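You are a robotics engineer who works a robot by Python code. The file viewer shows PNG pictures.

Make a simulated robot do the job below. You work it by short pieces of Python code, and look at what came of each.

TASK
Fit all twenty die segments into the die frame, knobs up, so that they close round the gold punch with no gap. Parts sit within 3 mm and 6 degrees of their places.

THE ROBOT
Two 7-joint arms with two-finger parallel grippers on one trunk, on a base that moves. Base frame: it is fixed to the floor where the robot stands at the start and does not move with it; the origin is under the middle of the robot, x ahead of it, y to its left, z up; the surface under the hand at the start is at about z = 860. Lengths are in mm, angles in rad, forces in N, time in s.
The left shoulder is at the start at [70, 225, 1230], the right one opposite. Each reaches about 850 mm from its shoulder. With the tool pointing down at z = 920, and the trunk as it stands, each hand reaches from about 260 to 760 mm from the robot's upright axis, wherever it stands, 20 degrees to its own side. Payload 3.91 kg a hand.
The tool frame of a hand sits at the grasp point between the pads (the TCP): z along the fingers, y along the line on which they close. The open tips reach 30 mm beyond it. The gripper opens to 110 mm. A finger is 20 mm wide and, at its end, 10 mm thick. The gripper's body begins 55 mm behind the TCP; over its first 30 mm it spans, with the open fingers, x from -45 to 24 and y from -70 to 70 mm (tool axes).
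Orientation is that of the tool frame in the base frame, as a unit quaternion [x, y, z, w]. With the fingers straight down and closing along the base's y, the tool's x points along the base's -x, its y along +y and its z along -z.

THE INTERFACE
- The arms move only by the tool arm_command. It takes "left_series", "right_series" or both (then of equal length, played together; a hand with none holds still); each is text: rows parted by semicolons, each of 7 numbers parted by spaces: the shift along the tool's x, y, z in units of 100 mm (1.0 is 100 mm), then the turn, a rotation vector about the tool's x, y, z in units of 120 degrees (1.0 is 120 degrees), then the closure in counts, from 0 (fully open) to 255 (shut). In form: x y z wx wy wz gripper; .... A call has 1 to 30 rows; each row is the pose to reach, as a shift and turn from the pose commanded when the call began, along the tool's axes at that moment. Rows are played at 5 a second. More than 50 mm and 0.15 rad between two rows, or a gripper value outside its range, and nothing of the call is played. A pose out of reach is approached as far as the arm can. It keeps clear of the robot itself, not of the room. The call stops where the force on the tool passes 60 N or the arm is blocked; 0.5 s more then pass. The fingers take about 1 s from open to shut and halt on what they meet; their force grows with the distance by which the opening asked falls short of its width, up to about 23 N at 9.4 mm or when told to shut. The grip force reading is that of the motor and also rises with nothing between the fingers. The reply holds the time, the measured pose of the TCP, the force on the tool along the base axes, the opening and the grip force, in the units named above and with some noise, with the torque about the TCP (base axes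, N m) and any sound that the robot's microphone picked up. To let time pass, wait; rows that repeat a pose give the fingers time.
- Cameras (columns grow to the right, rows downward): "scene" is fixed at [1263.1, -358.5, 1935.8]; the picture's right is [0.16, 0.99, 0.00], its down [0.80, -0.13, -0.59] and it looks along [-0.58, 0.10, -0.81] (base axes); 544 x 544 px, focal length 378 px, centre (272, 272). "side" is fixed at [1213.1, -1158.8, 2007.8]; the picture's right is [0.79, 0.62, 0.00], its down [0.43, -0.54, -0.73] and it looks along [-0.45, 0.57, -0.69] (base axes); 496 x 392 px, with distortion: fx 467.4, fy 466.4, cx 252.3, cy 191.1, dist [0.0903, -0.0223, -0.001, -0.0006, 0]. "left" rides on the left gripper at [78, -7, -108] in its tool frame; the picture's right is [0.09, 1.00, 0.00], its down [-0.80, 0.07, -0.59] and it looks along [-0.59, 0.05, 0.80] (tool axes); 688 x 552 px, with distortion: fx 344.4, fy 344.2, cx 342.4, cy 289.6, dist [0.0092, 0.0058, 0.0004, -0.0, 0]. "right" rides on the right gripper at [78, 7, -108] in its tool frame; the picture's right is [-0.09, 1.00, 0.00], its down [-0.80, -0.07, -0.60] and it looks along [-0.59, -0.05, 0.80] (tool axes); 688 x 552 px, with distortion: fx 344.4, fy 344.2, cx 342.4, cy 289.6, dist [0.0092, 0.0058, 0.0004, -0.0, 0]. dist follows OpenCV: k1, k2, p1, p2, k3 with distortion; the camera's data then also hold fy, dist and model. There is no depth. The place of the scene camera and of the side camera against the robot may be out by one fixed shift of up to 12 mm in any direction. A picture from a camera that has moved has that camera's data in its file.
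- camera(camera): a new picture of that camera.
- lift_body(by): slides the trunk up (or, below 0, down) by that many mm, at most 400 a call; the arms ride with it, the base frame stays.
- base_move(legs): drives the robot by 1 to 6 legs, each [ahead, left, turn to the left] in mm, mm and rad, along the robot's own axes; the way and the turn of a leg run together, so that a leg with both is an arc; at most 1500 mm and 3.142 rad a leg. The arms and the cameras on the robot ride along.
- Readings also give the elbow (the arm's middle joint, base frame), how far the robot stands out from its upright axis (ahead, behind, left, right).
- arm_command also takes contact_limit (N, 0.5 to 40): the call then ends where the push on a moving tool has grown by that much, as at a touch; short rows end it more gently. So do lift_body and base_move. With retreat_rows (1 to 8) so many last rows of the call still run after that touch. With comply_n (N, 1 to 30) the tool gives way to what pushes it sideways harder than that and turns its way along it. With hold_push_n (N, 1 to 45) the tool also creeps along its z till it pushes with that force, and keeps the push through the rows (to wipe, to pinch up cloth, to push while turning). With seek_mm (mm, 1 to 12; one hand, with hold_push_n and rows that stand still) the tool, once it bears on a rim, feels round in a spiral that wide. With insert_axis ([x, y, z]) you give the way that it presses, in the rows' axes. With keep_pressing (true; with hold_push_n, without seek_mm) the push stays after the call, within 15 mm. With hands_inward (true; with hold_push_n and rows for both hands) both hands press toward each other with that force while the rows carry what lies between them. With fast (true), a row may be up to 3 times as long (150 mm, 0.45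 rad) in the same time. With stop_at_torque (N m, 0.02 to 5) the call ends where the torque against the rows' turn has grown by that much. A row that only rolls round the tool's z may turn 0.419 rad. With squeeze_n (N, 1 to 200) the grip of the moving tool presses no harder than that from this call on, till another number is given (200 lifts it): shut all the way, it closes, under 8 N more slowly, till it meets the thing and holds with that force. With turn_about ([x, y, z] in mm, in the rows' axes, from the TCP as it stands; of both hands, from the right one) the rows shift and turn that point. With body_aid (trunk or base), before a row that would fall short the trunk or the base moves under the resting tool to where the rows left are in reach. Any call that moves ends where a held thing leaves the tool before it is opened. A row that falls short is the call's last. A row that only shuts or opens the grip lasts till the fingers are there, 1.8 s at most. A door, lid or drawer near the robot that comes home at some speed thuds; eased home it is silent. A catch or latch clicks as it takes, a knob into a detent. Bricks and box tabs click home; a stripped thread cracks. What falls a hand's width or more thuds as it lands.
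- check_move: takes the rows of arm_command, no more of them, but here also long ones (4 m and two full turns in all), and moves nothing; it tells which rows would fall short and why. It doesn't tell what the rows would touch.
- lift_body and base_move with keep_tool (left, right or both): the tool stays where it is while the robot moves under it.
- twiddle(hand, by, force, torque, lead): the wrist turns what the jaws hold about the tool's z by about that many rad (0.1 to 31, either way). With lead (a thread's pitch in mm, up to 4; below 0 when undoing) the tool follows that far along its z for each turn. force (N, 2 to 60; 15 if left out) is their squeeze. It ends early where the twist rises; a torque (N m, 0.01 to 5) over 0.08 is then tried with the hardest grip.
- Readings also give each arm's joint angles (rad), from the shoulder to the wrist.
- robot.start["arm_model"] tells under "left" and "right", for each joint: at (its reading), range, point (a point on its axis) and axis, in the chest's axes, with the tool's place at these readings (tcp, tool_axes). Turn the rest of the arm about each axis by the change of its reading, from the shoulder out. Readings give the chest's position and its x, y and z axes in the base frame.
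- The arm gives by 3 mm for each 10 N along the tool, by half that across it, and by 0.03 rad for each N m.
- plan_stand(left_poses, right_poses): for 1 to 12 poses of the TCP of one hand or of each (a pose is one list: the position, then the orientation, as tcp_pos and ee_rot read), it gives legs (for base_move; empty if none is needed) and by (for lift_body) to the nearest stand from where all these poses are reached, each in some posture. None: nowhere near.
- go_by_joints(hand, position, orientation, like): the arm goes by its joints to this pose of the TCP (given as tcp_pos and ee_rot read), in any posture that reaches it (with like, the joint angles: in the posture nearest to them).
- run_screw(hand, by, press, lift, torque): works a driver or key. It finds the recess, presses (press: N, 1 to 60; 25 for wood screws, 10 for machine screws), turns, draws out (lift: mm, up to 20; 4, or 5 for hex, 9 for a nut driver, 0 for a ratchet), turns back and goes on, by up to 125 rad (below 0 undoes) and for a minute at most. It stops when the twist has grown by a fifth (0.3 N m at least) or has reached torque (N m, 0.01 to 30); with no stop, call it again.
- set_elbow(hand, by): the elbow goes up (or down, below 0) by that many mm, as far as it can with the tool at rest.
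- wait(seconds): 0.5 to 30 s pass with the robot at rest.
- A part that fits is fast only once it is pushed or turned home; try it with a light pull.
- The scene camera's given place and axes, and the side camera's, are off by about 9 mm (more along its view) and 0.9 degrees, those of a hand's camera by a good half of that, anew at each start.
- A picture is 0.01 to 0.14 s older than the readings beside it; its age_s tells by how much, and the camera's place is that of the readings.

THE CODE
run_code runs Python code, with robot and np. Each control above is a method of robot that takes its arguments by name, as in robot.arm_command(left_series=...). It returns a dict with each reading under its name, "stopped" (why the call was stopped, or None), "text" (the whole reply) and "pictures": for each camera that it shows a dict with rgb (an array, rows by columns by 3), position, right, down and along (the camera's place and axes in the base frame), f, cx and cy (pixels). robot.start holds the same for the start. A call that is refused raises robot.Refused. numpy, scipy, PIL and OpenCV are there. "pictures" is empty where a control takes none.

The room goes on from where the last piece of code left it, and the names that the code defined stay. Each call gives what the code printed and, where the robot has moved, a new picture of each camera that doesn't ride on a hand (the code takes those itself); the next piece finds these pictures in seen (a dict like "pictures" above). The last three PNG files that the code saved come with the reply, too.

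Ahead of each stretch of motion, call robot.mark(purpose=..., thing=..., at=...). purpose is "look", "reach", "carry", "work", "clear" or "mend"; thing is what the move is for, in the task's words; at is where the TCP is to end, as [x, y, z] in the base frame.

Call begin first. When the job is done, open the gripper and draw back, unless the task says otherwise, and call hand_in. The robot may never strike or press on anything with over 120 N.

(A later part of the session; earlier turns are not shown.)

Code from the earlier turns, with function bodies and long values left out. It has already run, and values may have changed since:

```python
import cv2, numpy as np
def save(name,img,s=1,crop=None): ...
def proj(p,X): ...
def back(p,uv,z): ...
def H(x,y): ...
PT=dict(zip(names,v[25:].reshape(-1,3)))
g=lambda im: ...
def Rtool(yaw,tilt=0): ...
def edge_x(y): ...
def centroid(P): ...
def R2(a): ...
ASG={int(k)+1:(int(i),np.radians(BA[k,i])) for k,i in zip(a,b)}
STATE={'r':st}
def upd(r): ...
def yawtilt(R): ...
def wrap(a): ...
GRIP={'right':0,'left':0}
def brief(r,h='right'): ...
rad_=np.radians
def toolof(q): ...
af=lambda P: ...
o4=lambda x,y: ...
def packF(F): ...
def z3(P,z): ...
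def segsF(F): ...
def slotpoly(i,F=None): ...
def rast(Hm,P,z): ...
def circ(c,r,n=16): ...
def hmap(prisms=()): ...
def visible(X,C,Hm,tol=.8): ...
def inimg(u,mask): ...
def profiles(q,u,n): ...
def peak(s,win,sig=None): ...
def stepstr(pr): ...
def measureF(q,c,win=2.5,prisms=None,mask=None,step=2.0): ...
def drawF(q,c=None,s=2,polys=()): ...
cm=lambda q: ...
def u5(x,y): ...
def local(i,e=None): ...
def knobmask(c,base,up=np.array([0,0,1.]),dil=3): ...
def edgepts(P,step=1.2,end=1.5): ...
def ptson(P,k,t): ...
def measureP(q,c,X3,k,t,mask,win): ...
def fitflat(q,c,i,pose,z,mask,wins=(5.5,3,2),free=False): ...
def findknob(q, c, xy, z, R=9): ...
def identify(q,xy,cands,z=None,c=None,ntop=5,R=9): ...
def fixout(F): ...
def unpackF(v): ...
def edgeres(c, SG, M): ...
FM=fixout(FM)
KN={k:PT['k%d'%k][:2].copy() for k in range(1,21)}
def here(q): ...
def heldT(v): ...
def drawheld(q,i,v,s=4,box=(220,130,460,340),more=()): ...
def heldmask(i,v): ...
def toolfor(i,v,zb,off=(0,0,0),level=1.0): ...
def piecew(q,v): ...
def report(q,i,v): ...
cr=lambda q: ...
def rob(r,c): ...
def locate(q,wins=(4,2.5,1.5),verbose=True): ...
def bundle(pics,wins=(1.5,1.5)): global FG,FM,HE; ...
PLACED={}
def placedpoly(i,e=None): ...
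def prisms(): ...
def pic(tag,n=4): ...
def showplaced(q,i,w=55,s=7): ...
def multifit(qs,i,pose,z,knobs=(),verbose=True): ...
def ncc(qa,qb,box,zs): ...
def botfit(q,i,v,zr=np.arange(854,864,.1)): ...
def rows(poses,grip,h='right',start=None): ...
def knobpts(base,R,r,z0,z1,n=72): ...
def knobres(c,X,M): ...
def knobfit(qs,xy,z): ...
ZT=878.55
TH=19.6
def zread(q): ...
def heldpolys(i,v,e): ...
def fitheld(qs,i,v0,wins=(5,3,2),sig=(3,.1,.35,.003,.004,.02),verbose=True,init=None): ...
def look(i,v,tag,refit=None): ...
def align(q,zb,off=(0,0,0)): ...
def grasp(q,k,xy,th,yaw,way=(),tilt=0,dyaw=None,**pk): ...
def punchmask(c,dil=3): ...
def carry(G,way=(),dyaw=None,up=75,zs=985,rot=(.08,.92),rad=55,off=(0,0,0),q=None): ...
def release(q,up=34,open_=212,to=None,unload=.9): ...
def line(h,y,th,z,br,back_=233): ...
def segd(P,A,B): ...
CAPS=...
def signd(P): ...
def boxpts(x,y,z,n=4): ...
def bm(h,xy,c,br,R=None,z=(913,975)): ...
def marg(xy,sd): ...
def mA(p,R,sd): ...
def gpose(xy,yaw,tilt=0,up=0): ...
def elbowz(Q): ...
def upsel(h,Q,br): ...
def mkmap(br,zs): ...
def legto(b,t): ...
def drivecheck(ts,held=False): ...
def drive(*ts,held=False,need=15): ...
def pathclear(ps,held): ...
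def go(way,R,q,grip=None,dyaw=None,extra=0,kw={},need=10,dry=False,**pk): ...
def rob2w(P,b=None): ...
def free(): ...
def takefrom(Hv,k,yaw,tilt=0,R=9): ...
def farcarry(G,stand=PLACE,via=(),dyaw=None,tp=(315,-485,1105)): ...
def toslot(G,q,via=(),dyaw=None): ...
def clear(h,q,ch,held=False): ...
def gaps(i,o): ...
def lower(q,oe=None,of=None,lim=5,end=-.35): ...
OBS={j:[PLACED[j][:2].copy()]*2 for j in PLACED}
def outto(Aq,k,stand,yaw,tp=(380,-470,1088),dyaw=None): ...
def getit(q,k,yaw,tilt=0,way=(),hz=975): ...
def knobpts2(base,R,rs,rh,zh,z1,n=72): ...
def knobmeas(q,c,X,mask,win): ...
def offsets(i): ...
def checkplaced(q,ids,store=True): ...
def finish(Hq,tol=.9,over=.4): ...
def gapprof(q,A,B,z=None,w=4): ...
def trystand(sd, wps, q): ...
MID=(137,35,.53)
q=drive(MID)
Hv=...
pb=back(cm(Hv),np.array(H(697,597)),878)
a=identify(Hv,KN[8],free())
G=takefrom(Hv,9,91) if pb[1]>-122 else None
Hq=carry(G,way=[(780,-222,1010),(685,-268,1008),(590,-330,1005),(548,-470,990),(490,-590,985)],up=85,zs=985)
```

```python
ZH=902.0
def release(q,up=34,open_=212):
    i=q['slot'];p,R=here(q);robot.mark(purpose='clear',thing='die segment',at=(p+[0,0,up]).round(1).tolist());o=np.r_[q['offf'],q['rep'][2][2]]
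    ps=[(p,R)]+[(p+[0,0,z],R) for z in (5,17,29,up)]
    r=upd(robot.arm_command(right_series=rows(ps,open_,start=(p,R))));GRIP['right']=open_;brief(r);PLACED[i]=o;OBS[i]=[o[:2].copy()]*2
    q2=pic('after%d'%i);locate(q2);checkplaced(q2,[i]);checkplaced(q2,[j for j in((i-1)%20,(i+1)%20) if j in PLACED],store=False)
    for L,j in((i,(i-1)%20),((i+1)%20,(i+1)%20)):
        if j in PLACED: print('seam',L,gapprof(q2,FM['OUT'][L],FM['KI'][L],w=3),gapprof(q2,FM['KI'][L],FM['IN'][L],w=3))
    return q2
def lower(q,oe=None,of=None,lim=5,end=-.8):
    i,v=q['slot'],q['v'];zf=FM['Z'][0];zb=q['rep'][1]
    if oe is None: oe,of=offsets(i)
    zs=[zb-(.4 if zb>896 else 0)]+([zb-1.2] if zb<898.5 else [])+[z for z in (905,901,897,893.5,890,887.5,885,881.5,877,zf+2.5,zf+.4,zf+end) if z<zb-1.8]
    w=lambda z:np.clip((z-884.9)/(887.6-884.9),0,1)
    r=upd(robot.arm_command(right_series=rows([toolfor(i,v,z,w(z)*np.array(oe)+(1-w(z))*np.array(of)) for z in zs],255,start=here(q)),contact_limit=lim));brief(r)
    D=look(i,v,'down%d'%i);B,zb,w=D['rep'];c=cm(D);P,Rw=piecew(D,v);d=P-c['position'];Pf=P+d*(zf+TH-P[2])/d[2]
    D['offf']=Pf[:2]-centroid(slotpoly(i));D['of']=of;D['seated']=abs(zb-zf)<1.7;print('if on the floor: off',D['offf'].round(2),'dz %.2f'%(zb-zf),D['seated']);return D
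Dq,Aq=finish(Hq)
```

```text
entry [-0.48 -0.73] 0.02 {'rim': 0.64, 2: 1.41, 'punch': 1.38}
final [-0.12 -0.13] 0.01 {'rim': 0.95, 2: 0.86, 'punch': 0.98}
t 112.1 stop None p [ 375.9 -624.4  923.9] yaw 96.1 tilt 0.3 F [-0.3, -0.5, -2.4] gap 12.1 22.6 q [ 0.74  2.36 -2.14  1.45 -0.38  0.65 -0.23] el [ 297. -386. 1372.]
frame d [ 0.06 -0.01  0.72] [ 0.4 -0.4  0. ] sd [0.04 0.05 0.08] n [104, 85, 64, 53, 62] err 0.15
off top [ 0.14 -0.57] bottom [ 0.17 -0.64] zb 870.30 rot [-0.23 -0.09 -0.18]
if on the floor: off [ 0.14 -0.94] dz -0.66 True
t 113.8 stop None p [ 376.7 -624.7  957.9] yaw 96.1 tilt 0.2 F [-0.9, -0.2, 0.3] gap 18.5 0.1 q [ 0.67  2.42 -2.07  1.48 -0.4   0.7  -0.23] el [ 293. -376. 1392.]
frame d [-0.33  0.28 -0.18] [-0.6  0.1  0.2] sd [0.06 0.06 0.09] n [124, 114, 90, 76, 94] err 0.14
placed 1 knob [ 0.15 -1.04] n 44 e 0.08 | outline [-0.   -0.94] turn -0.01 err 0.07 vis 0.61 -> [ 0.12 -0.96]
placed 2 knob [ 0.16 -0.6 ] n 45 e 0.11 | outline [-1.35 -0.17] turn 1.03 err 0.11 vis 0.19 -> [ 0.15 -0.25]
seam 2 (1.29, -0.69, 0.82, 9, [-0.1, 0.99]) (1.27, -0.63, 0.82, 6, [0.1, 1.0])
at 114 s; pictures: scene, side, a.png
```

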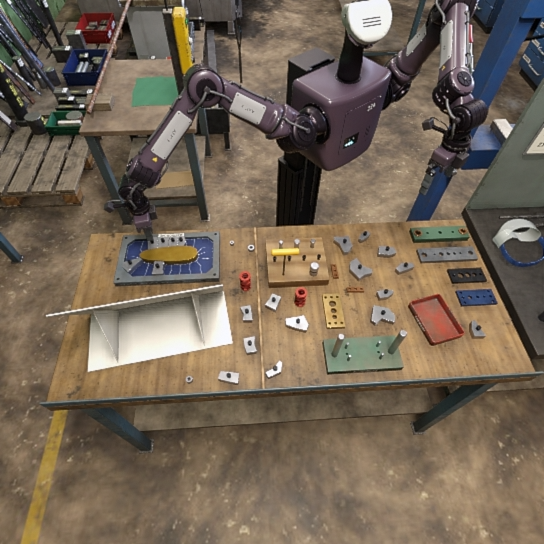

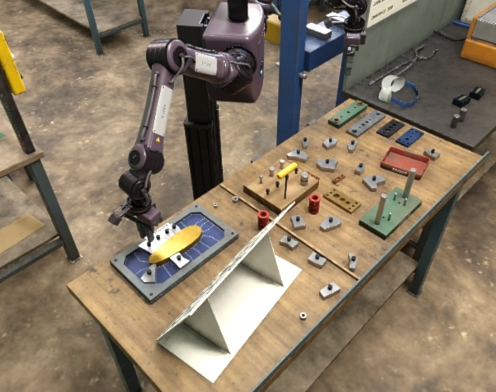

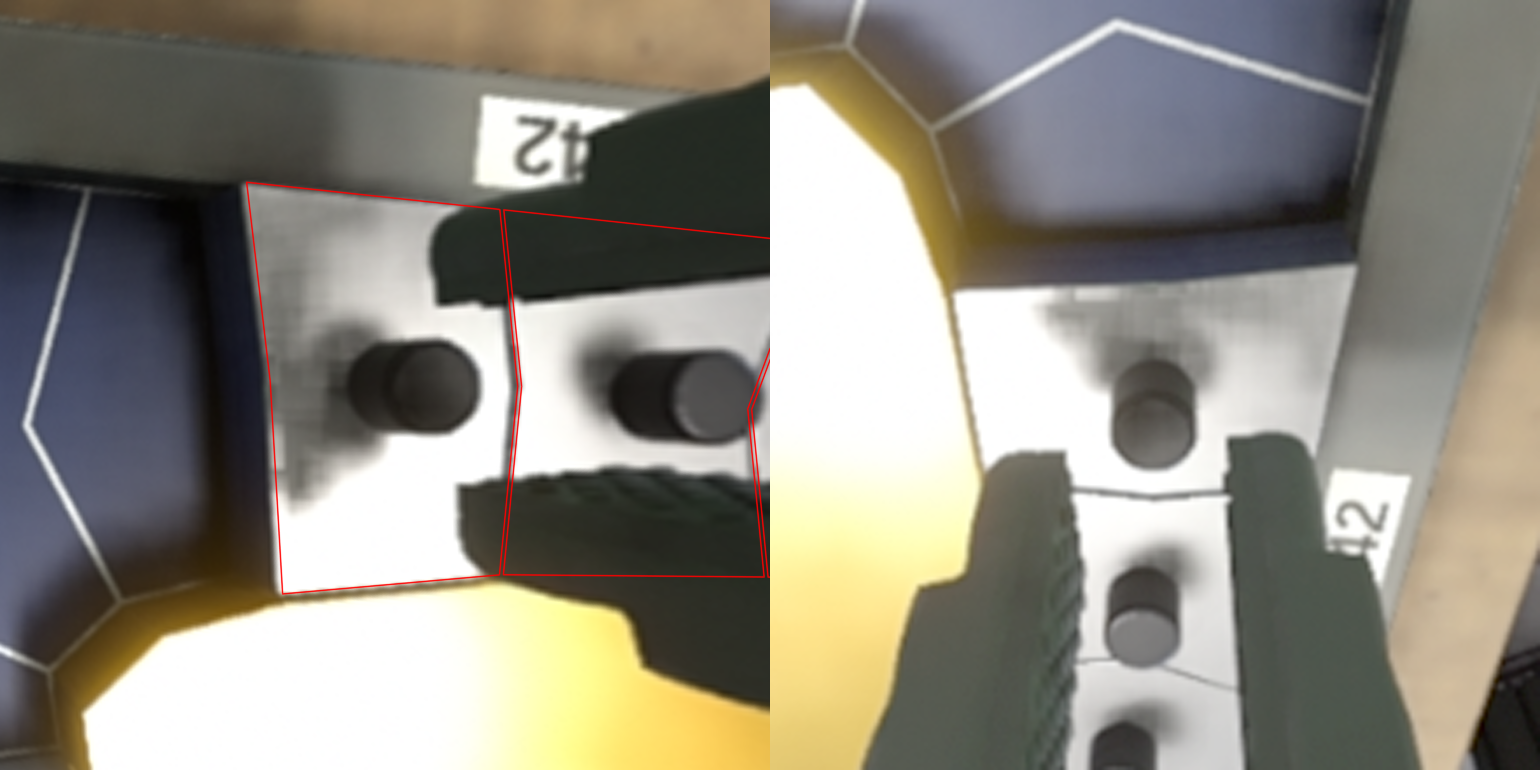

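```python
PLACED[1]=np.array([.12,-.85,0]);PLACED[2]=np.array([.16,-.42,0]);OBS[1]=[PLACED[1][:2].copy()]*3;OBS[2]=[PLACED[2][:2].copy()]*3
def outto(Aq,k,stand,yaw,tp=(380,-470,1088),dyaw=None,via=None):
    p,R=here(Aq);b=STATE['r']['robot x, y, heading'];robot.mark(purpose='reach',thing='die segment',at=[*KN[k].round(1).tolist(),913])
    tot=wrap(rad_(yaw)-yawtilt(R)[0]) if dyaw is None else rad_(dyaw);arm=tot-(stand[2]-b[2]);w=rob2w(tp);d=w[:2]-p[:2];d/=np.linalg.norm(d)
    W=[np.r_[p[:2]+d*15,p[2]+60],np.r_[w[:2]-d*110,w[2]],w] if via is None else list(via)+[w]
    r=go(W,Rtool(yawtilt(R)[0]+arm*.7),Aq,grip=186,dyaw=arm*.7,rot=(.05,1),rad=90)
    if r is None:return
    pic('raised',1);q=drive(stand)
    if q is None:return
    return pic('see%d'%k)
_grasp=grasp
def grasp(*a,**k):
    G=_grasp(*a,**k)
    if G: G['d']=np.r_[(np.array(G['read']['right_tcp_pos'])+[.3,1.,0]-toolof(G)[0])[:2]/2,zread(G)-toolof(G)[0][2],0,0,0]
    return G
q=outto(Aq,15,(65,45,1.15),60,tp=(330,-500,1088),via=[(470,-590,1000),(565,-450,1055)])
G=getit(q,15,60) if q else None
if q: save('a.png',q['rgb'],2)
if G: save('b.png',drawheld(G,G['slot'],G['v'],5,(260,160,440,320)))
```

```text
rows 15 clear (40, 'T', 'hand') q7 end 1.59
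t 117.3 stop None p [ 670.7 -228.8 1089.2] yaw 45.7 tilt -0.3 F [-0.4, -0.2, -0.6] gap 29.5 0.0 q [ 0.28  2.25 -0.41  1.97 -1.24  0.57  1.56] el [ 401. -343. 1408.]
drive clearance {'left': (81, 'screen', 'hand', 1170), 'right': (58, 'T', 'hand', 1060)} edge 237
t 119.8 stop None p [ 657.2  138.6 1088.8] yaw 80.9 tilt -0.2 F [-0.9, -0.1, -0.4] gap 29.5 0.0 q [ 0.29  2.25 -0.41  1.97 -1.24  0.57  1.56] el [ 503. -114. 1414.]
[64.6, 48.5, 1.146]
knob [607.6 221. ] [(0, 278, 0.2, 3.5), (15, 118, 0.72, 2.1), (8, 14, 0.79, 1.9), (8, 192, 0.88, 1.9), (0, 107, 1.06, 1.9)] inset 0.39 err 0.18 vis 1.00 knob local [-0.3  0.2]
rows 8 clear (218, 'post2', 'hand') q7 end 2.22
t 123.0 stop None p [607.7 218.2 912.8] yaw 59.9 tilt 0.2 F [0.6, -1.0, -0.5] gap 12.0 22.8 q [-0.5   1.98  0.06  1.97 -1.    0.15  2.23] el [ 582.  -28. 1328.]
prior [ 0.   -0.2  33.86] [   0.     -0.13 -142.09]
held xyz [ 0.35 -0.14 33.96] rx ry th [   0.01   -0.16 -142.3 ] ins [0.34] n [83, 6, 19] err [0.32] knob near/far px [(nan, 0.0)]
at 123 s; pictures: scene, side, a.png, b.png
```

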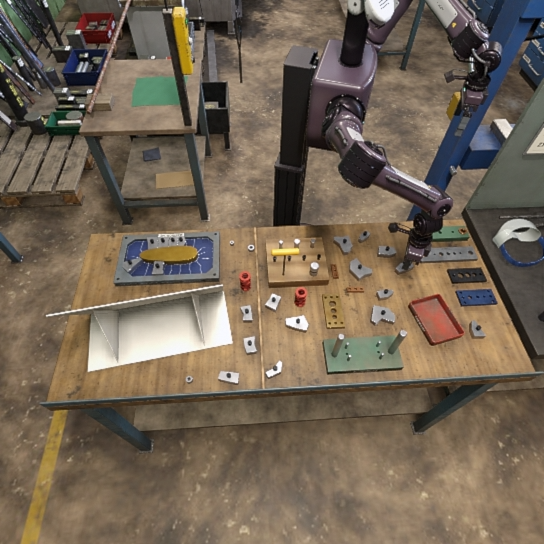

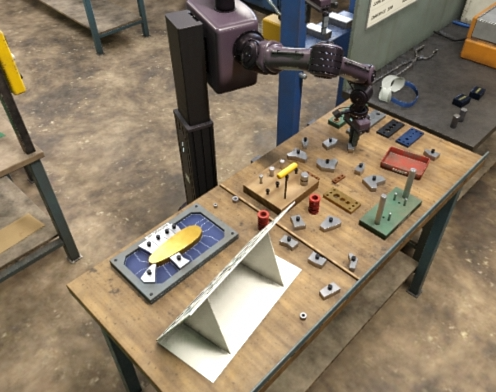

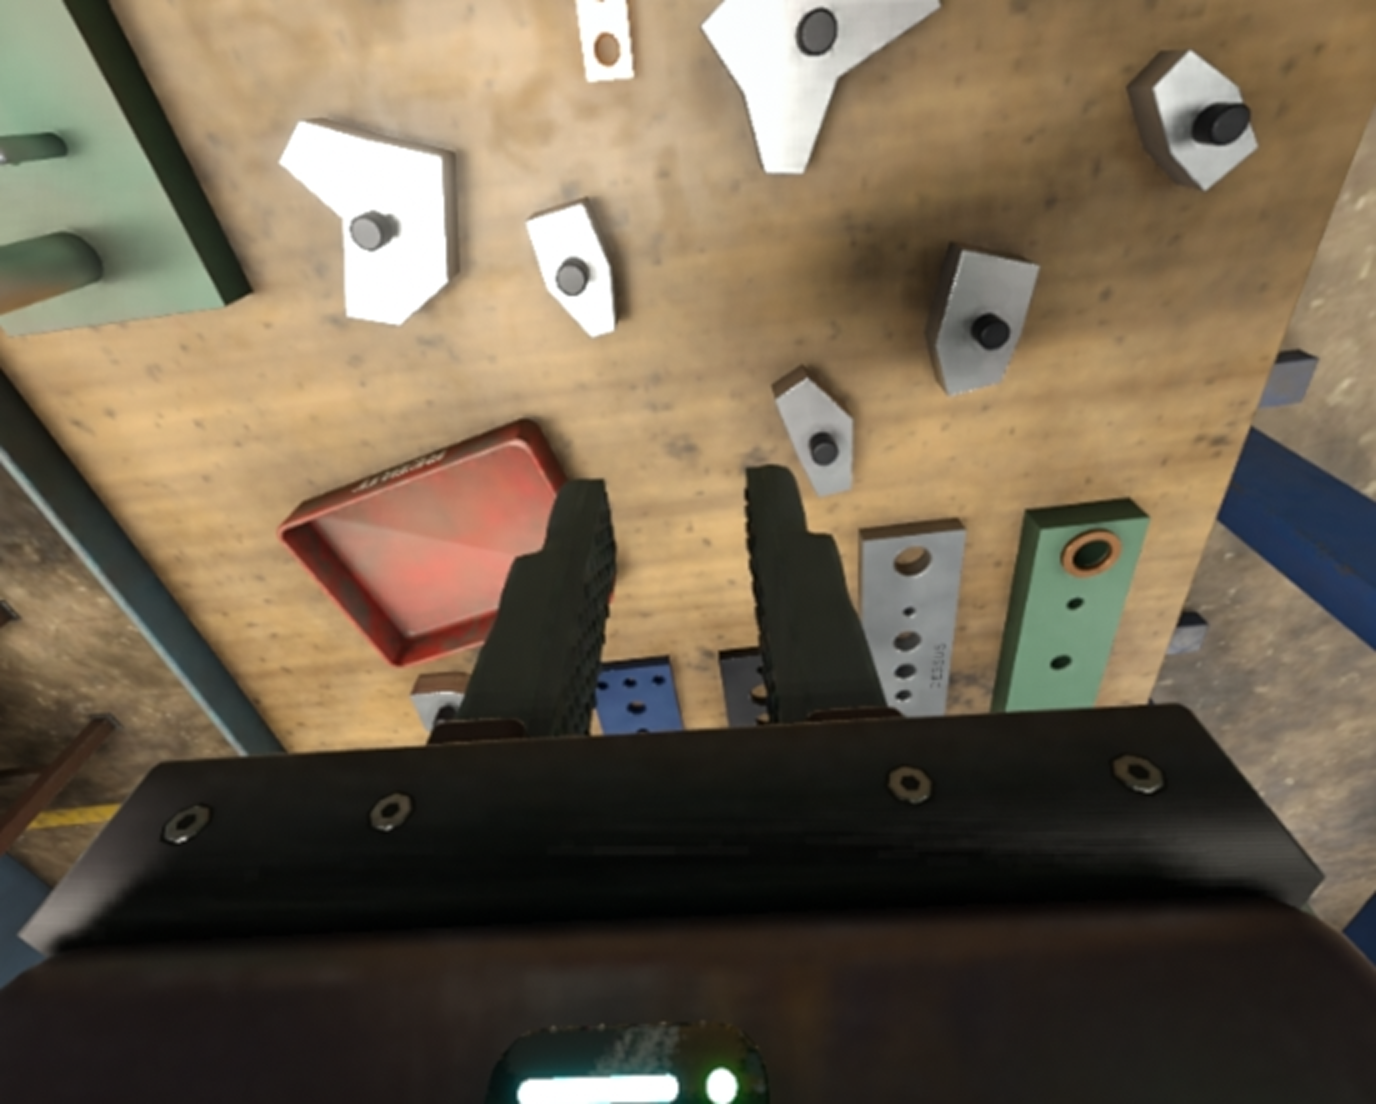

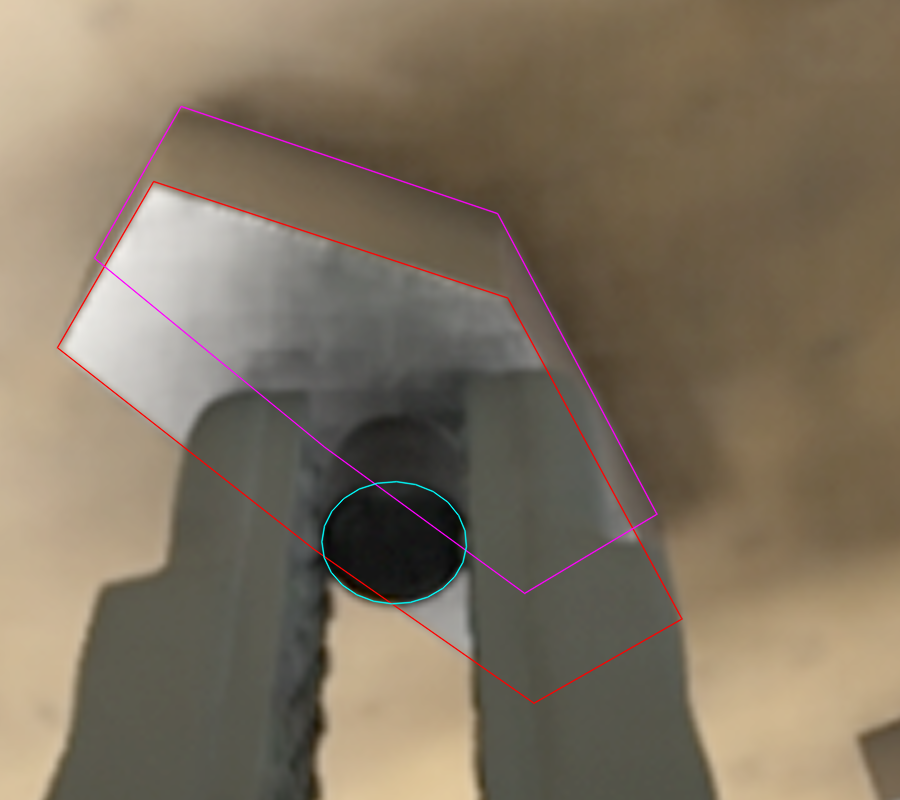

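```python
Hq=farcarry(G,tp=(370,-465,1108))
if Hq is not None: save('a.png',drawheld(Hq,0,Hq['v'])); print(offsets(0))
```

```text
rows 10 clear (229, 'pin4', 'hand') q7 end 1.05
t 125.2 stop None p [ 640.5  193.6 1109.7] yaw 117.6 tilt 0.1 F [0.4, -0.2, -3.0] gap 12.0 23.2 q [ 0.08  2.29 -0.16  1.94 -1.22  0.64  1.06] el [ 508.  -75. 1428.]
drive clearance {'left': (92, 'screen', 'hand', 1171), 'right': (23, 'T', 'held', 1056)} edge 302
t 127.9 stop None p [ 576.  -266.2 1110.3] yaw 71.6 tilt 0.3 F [-0.6, -0.9, -2.4] gap 12.0 23.2 q [ 0.08  2.29 -0.16  1.94 -1.22  0.64  1.07] el [ 293. -356. 1426.]
[73.1, 43.3, 0.34]
rows 14 clear (21, 'T', 'held') q7 end -0.99
t 131.1 stop None p [ 378.2 -655.6  955.3] yaw 142.1 tilt 0.0 F [-1.1, 0.0, -2.4] gap 12.0 22.9 q [ 0.45  2.16 -1.61  1.32 -0.58  0.74 -1.  ] el [ 239. -414. 1368.]
frame d [ 0.13 -0.4   0.3 ] [ 0.1 -0.4  0.8] sd [0.06 0.04 0.08] n [181, 100, 177, 65, 71] err 0.10
held xyz [ 0.29 -0.17 33.95] rx ry th [   0.01   -0.15 -142.45] ins [0.33 0.52] n [83, 8, 19] err [0.33, 0.31] knob near/far px [(nan, 0.15), (nan, -0.04)]
held xyz [ 0.31 -0.21 33.87] rx ry th [  -0.     -0.12 -142.44] ins [0.49] n [80, 32, 19] err [0.29] knob near/far px [(nan, 0.06)]
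off top [-0.37 -1.06] bottom [-0.42 -1.05] zb 901.04 rot [ 0.02  0.16 -0.48]
entry [-0.16 -1.  ] 0.02 {'rim': 1.0, 1: 1.11, 'punch': 1.25}
final [-0.02 -0.45] 0.0 {'rim': 1.08, 1: 0.58, 'punch': 0.97}
(array([-0.15910931, -0.99764819,  0.00027716]), array([-0.01542037, -0.44605469,  0.00003716]))
at 131 s; pictures: scene, side, a.png
```

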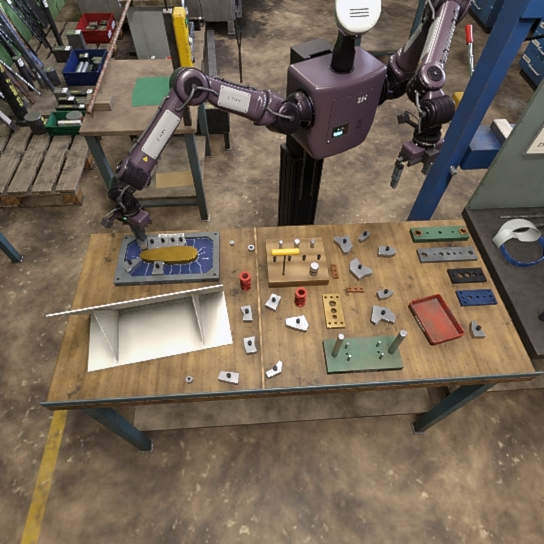

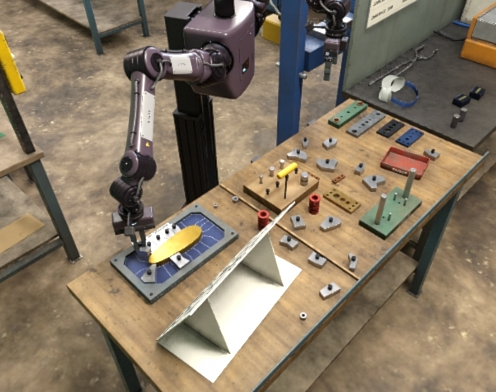

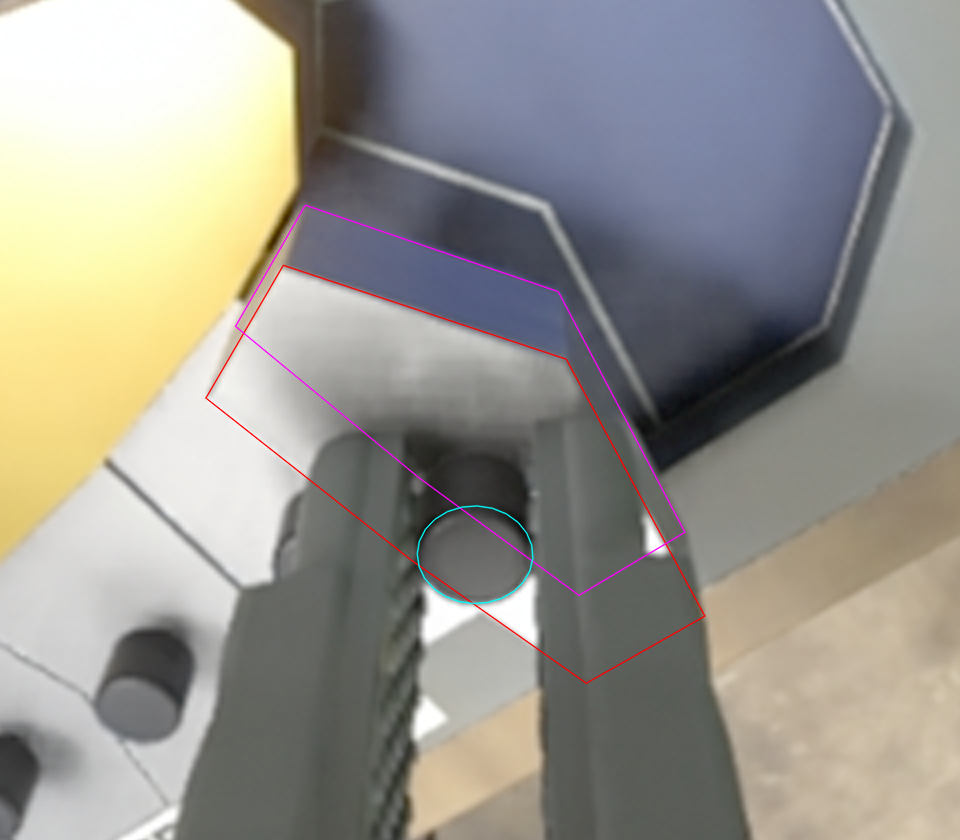

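```python
Dq=lower(Hq,np.array([-.16,-1.,0]),np.array([0,.3,0]))
if Dq['seated'] and np.linalg.norm(Dq['offf']-[0,-.1])<.9:
    Aq=release(Dq);save('a.png',np.hstack([showplaced(Aq,0),cv2.resize(g(Aq['rgb'][110:330,230:450]),(770,770),interpolation=cv2.INTER_CUBIC)]))
else: save('a.png',drawheld(Dq,0,Dq['v'],7,(250,150,440,310)));print('NOT RELEASED')
```

```text
t 133.4 stop None p [ 377.4 -654.9  925. ] yaw 142.9 tilt 0.4 F [-0.3, -0.5, -1.4] gap 12.0 23.4 q [ 0.49  2.1  -1.66  1.31 -0.53  0.69 -0.99] el [ 245. -423. 1350.]
frame d [0.37 1.03 0.52] [ 0.7 -0.6  0.2] sd [0.04 0.04 0.07] n [72, 66, 135, 50, 54] err 0.16
off top [-0.13  0.37] bottom [-0.1   0.35] zb 870.62 rot [-0.05 -0.09  0.46]
if on the floor: off [0.01 0.24] dz -0.33 True
t 135.4 stop None p [ 376.8 -654.   958.4] yaw 142.9 tilt 0.3 F [-0.6, 0.1, -0.5] gap 18.4 0.1 q [ 0.44  2.17 -1.6   1.33 -0.57  0.74 -1.01] el [ 238. -413. 1372.]
frame d [-0.27  0.32 -0.39] [ 0.   0.1 -2.7] sd [0.06 0.05 0.08] n [156, 111, 183, 70, 76] err 0.14
placed 0 knob [0.02 0.1 ] n 44 e 0.11 | outline [0.01 0.08] turn 0.67 err 0.08 vis 0.62 -> [0.01 0.19]
seam 1 (0.78, -0.11, 0.58, 9, [-0.12, 0.99]) (0.68, 0.21, 0.56, 22, [-0.06, 1.0])
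at 135 s; pictures: scene, side, a.png
```

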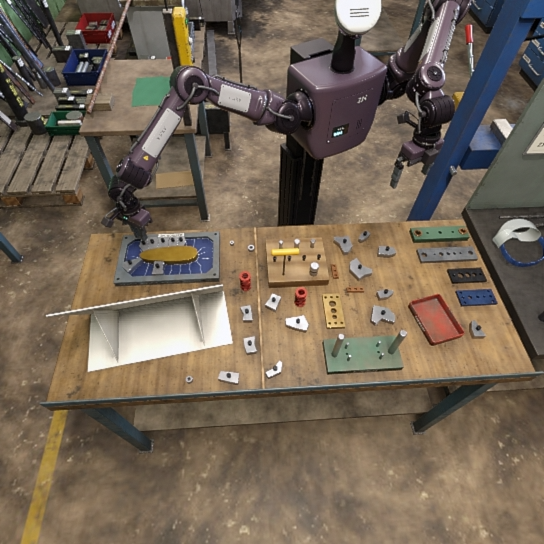

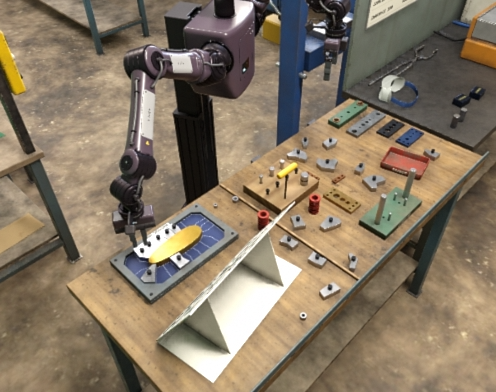

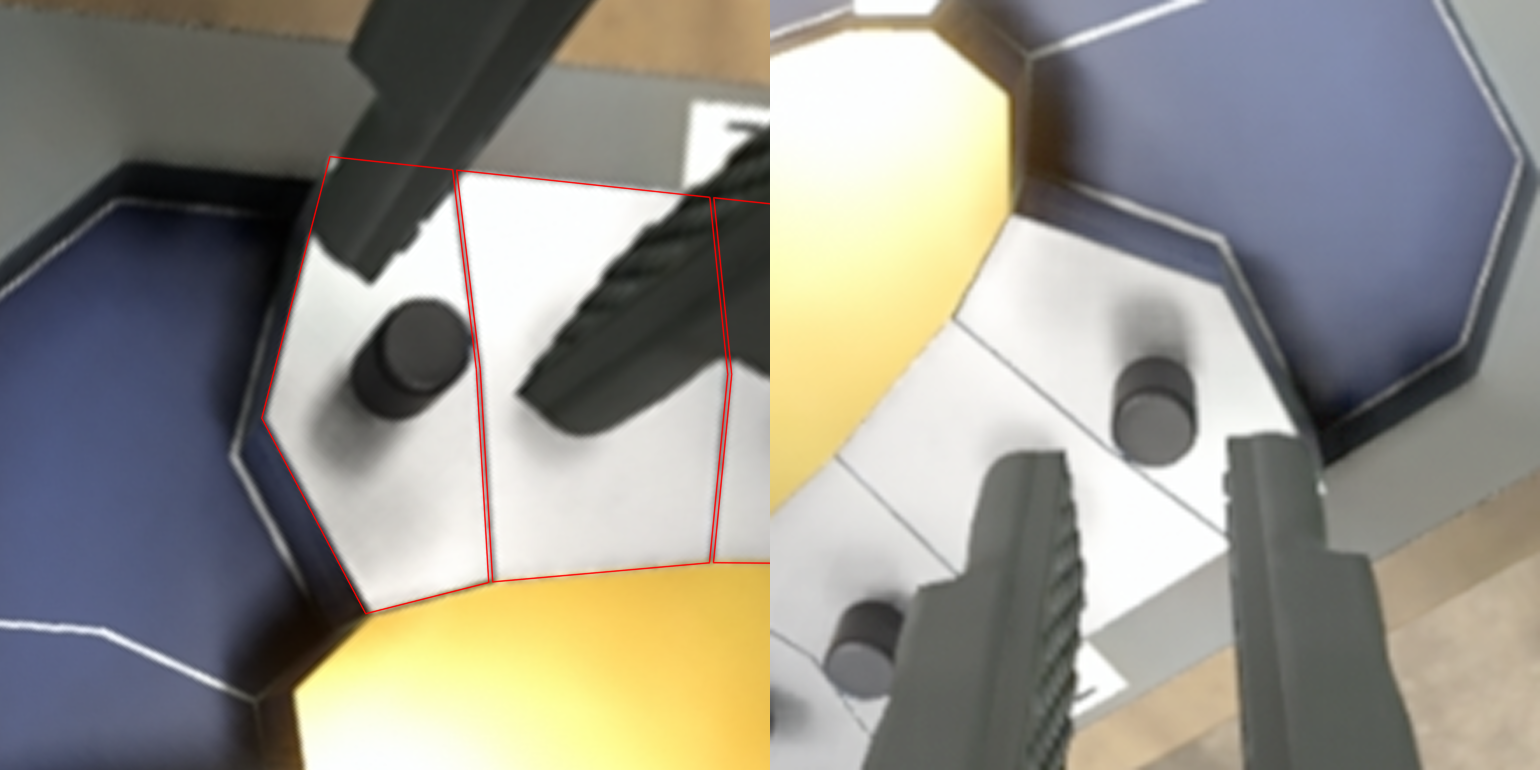

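```python
print(KN[19],ASG[19],centroid(slotpoly(18)),centroid(slotpoly(19)),centroid(slotpoly(17)),centroid(slotpoly(16)),centroid(slotpoly(15)))
def sw(sd,tp): return list(np.r_[np.array(sd[:2])+R2(sd[2])@np.array(tp[:2],float),tp[2]])
for sd in [(140,55,1.45),(140,55,1.5),(135,55,1.4),(120,55,1.45),(140,55,1.3)]:
    print(sd,'robot frame',(R2(-sd[2])@(KN[19]-sd[:2])).round(),'edge',round(edge_x(sd[1])-sd[0]),trystand(np.array(sd),[sw(sd,(380,-470,1088))+[143+np.degrees(sd[2]-.34)+35],(*KN[19],990,261),(*KN[19],913,261)],Aq))
print(CAPS)
```

```text
[868.97309248 352.63565824] (18, np.float64(1.514571514091567)) [ 425.81812222 -698.11604837] [ 381.77500715 -688.34997682] [ 455.29942826 -696.7362568 ] [ 476.81968541 -670.21402427] [ 481.31042475 -636.46261389]
(140, 55, 1.45) robot frame [ 383. -688.] edge 233 ok
(140, 55, 1.5) robot frame [ 348. -706.] edge 233 ok
(135, 55, 1.4) robot frame [ 418. -673.] edge 238 ok
(120, 55, 1.45) robot frame [ 386. -708.] edge 253 ok
(140, 55, 1.3) robot frame [ 482. -623.] edge 233 ok
{'T': ((582, -243, 1021), (591, -153, 1021), 12), 'Tshaft': ((586, -198, 880), (586, -198, 1020), 4), 'post1': ((876, -104, 880), (876, -104, 996), 11), 'post2': ((893, 65, 880), (893, 65, 996), 11), 'spr1': ((588, -327, 860), (588, -327, 908), 19), 'spr2': ((676, -162, 860), (676, -162, 908), 19), 'pin4': ((594, -101, 880), (594, -101, 930), 12), 'pins': ((474, -188, 920), (485, -80, 920), 10), 'screen': ((374, 564, 860), (374, 564, 1800), 15), 'press': ((-10, 700, 0), (-10, 700, 1900), 70)}
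at 135 s; pictures: scene, side
```

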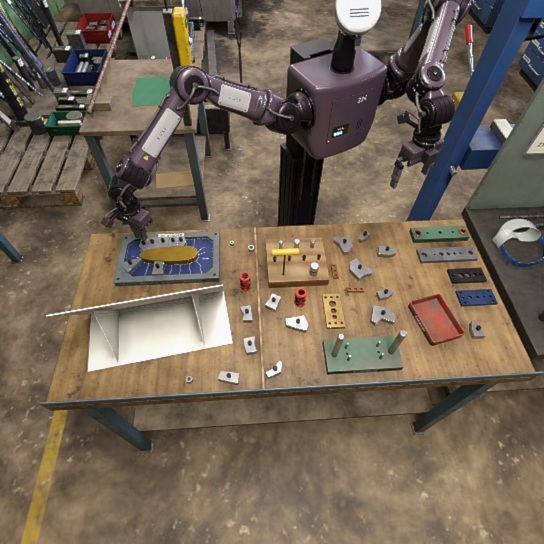

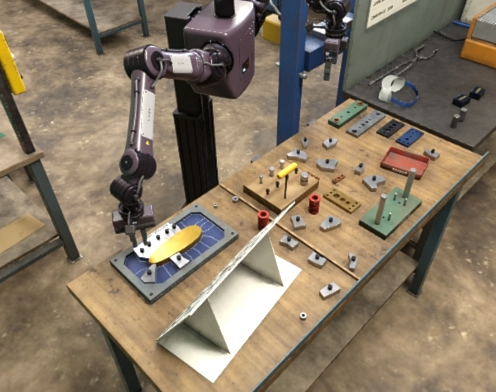

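```python
S19=(125,50,1.42);print(trystand(np.array(S19),[sw(S19,(380,-470,1088))+[143+62+35],(*KN[19],990,261),(*KN[19],913,261)],Aq))
q=outto(Aq,19,S19,261,dyaw=118)
if q is not None: save('a.png',g(q['rgb']));print(proj(cm(q),np.r_[KN[19],ZT+8][None]))
```

```text
ok
rows 13 clear (25, 'T', 'hand') q7 end -0.73
t 139.0 stop None p [ 588.2 -275.5 1088.7] yaw -177.8 tilt -0.1 F [-0.4, 0.0, -0.8] gap 29.1 0.1 q [ 0.01  2.29 -0.18  1.91 -1.14  0.62 -0.86] el [ 306. -355. 1428.]
drive clearance {'left': (67, 'screen', 'hand', 1171), 'right': (29, 'T', 'hand', 1062)} edge 247
t 142.2 stop None p [ 650.5  349.  1088.9] yaw -116.7 tilt -0.2 F [-0.5, 0.0, 0.4] gap 29.1 0.1 q [ 0.01  2.29 -0.18  1.91 -1.14  0.62 -0.87] el [ 585.   65. 1427.]
[127.0, 47.7, 1.415]
[[627.72388027 -43.42442353]]
at 142 s; pictures: scene, side, a.png
```

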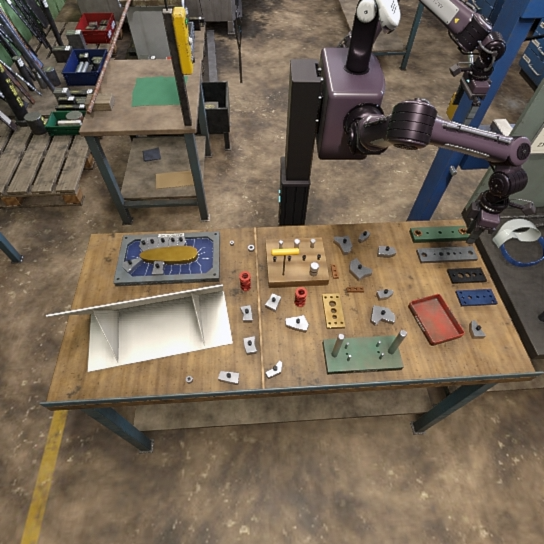

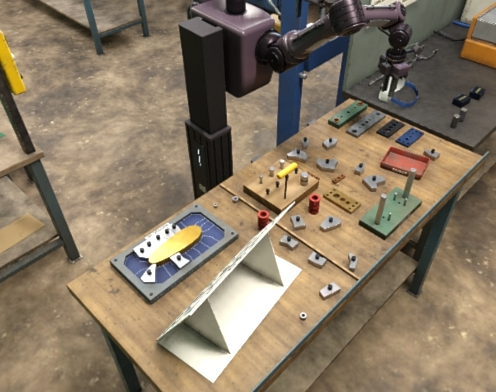

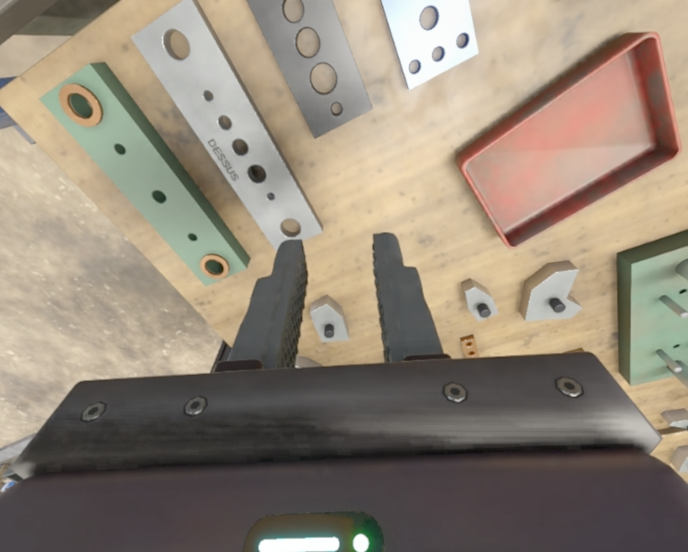

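```python
G=getit(q,19,261,way=[[790,351,1075]])
if G is not None: save('a.png',drawheld(G,18,G['v']))
```

```text
rows 8 clear (227, 'post2', 'hand') q7 end -1.49
t 144.3 stop None p [867.6 352.4 973.5] yaw -99.1 tilt 0.2 F [0.0, -0.4, 0.5] gap 29.1 0.1 q [-0.77  2.19 -0.2   1.05 -0.72  0.86 -1.47] el [ 622.  177. 1340.]
knob [869.2 351.9] [(18, 87, 0.17, 3.6), (8, 261, 0.74, 2.1), (11, -3, 0.89, 1.8), (12, -3, 0.99, 1.9), (5, 180, 1.03, 1.7)] inset 0.32 err 0.17 vis 0.97 knob local [-0.3 -0.2]
rows 5 clear (224, 'post2', 'hand') q7 end -1.41
t 146.1 stop None p [870.5 351.2 913.1] yaw -99.1 tilt -0.1 F [-1.1, 0.2, -0.3] gap 12.2 22.8 q [-0.98  2.15 -0.1   1.   -0.6   0.81 -1.4 ] el [ 629.  186. 1304.]
prior [ 0.   -0.2  34.59] [   0.      0.13 -174.28]
held xyz [ 0.01 -0.29 34.5 ] rx ry th [   0.03    0.14 -173.7 ] ins [0.3] n [99, 4, 19] err [0.31] knob near/far px [(nan, -0.09)]
at 146 s; pictures: scene, side, a.png
```

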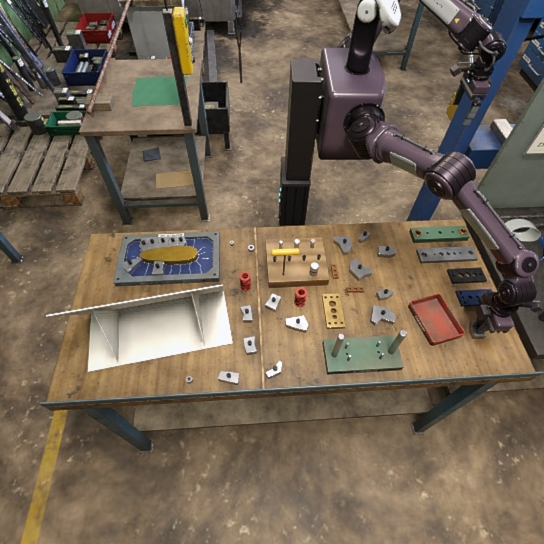

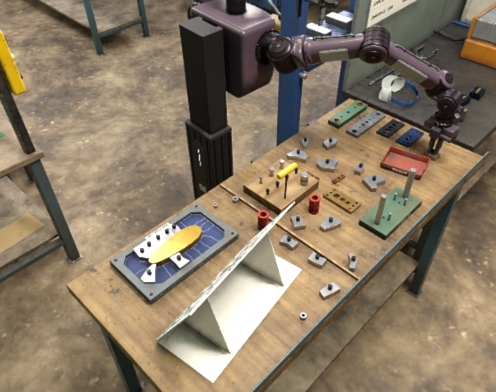

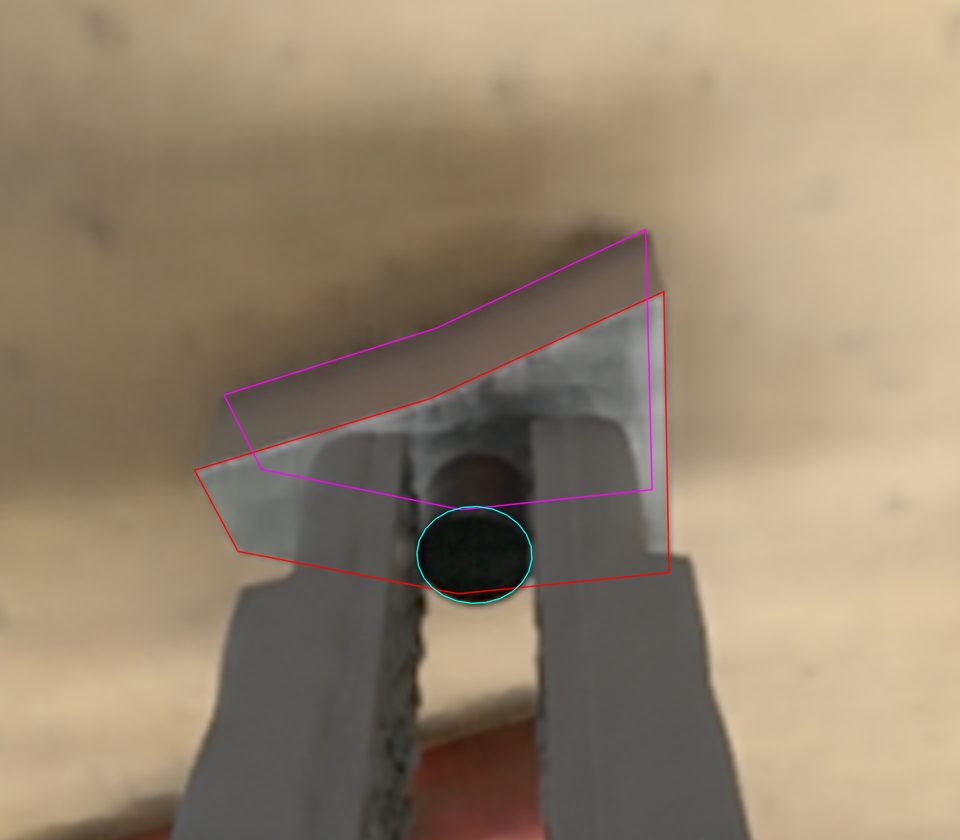

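```python
Hq=farcarry(G,tp=(370,-465,1108))
if Hq is not None: save('a.png',drawheld(Hq,18,Hq['v'])); offsets(18)
```

```text
rows 10 clear (224, 'post2', 'hand') q7 end -0.97
t 148.6 stop None p [ 643.   339.4 1107.1] yaw -110.6 tilt -0.2 F [0.9, 0.0, -2.1] gap 12.2 22.6 q [ 0.07  2.34 -0.2   1.94 -1.15  0.67 -0.96] el [ 573.   56. 1440.]
drive clearance {'left': (68, 'screen', 'hand', 1171), 'right': (21, 'T', 'held', 1054)} edge 245
t 151.8 stop None p [ 570.7 -269.2 1107.4] yaw -172.1 tilt -0.1 F [-0.2, 0.6, -2.3] gap 12.2 23.1 q [ 0.07  2.34 -0.2   1.94 -1.15  0.67 -0.96] el [ 285. -347. 1437.]
[66.7, 44.3, 0.339]
rows 14 clear (19, 'T', 'held') q7 end -1.72
t 155.0 stop None p [ 425.8 -701.1  957.1] yaw 173.9 tilt 0.0 F [0.1, -0.5, -2.1] gap 12.2 23.0 q [ 0.26  1.9  -1.4   0.86 -0.73  0.92 -1.69] el [ 287. -420. 1306.]
frame d [ 0.62  0.65 -0.14] [1.3 0.  0.6] sd [0.07 0.06 0.1 ] n [63, 98, 129, 56, 75] err 0.15
held xyz [-0.04 -0.28 34.46] rx ry th [   0.04    0.17 -173.65] ins [0.26 0.32] n [98, 4, 19] err [0.33, 0.25] knob near/far px [(nan, 0.06), (nan, -1.05)]
held xyz [-0.12 -0.25 34.43] rx ry th [   0.01    0.2  -173.56] ins [0.27] n [98, 65, 18] err [0.26] knob near/far px [(nan, -0.89)]
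off top [-0.32 -1.33] bottom [-0.22 -1.35] zb 902.90 rot [-0.07 -0.29  0.26]
entry [-0.15 -0.95] -0.08 {17: 2.0, 'rim': 0.06, 'punch': 1.77}
final [ 0.5 -0.1] 0.0 {17: 1.29, 'rim': 1.0, 'punch': 1.02}
at 155 s; pictures: scene, side, a.png
```

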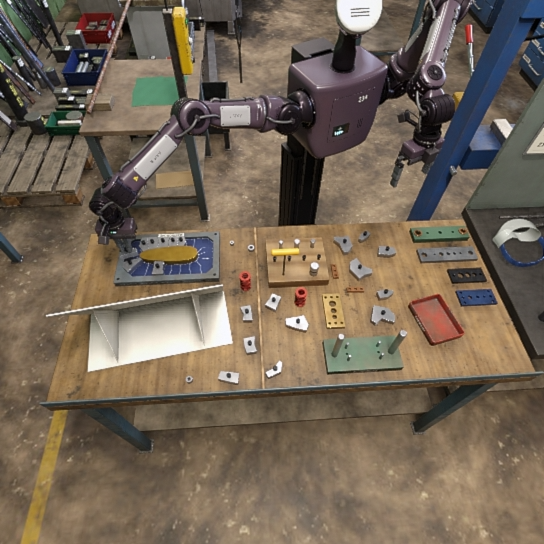

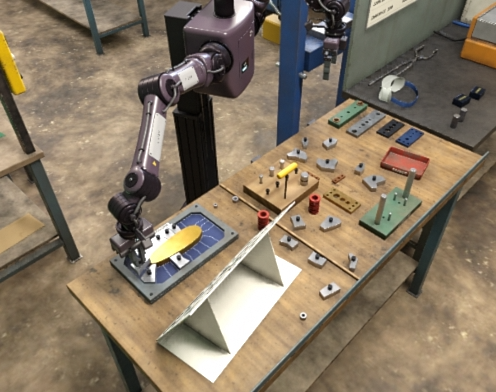

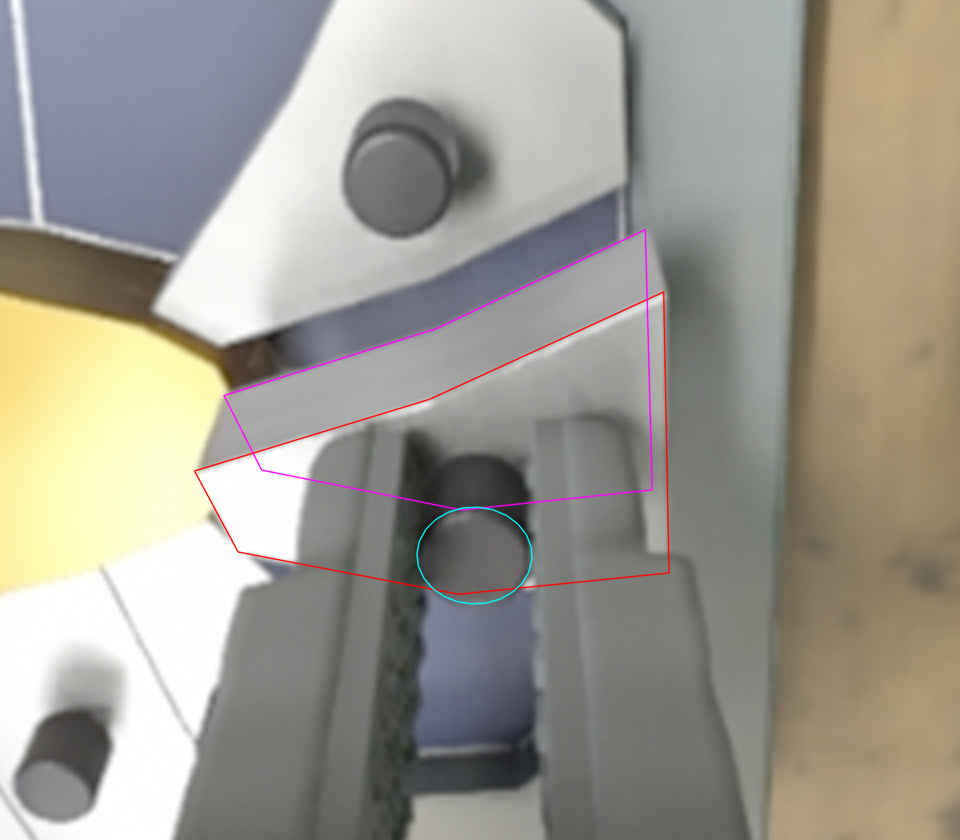

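```python
Dq,Aq=finish(Hq)
```

```text
entry [-0.15 -0.95] -0.08 {17: 2.0, 'rim': 0.06, 'punch': 1.77}
final [ 0.5 -0.1] 0.0 {17: 1.29, 'rim': 1.0, 'punch': 1.02}
t 157.7 stop None p [ 426.  -697.9  924.8] yaw 173.3 tilt -0.6 F [0.4, -3.2, 0.2] gap 12.2 22.8 q [ 0.27  1.83 -1.42  0.84 -0.7   0.88 -1.65] el [ 293. -424. 1287.]
frame d [ 0.18  0.29 -0.06] [ 0.6 -0.5  0. ] sd [0.06 0.05 0.09] n [32, 62, 111, 34, 51] err 0.21
off top [0.47 0.41] bottom [0.36 0.37] zb 870.76 rot [-0.11  0.34 -0.3 ]
if on the floor: off [0.58 0.38] dz -0.20 True
t 159.8 stop None p [ 425.8 -697.5  957.7] yaw 173.3 tilt -0.5 F [0.2, 0.5, 0.0] gap 18.2 0.1 q [ 0.23  1.91 -1.38  0.88 -0.73  0.92 -1.67] el [ 291. -416. 1310.]
frame d [0.22 0.36 0.14] [ 0.6 -0.5  0.3] sd [0.07 0.06 0.1 ] n [65, 89, 140, 60, 91] err 0.13
placed 18 knob [0.58 0.12] n 45 e 0.12 | outline [0.32 0.19] turn -0.18 err 0.13 vis 0.66 -> [0.54 0.31]
placed 17 knob [0.66 0.21] n 43 e 0.12 | outline [0.73 0.36] turn -0.01 err 0.15 vis 0.96 -> [0.87 0.31]
seam 18 (0.74, -0.89, 0.77, 25, [-0.97, -0.26]) (0.82, -0.65, 0.69, 25, [-0.99, -0.12])
at 160 s; pictures: scene, side, a.png
```

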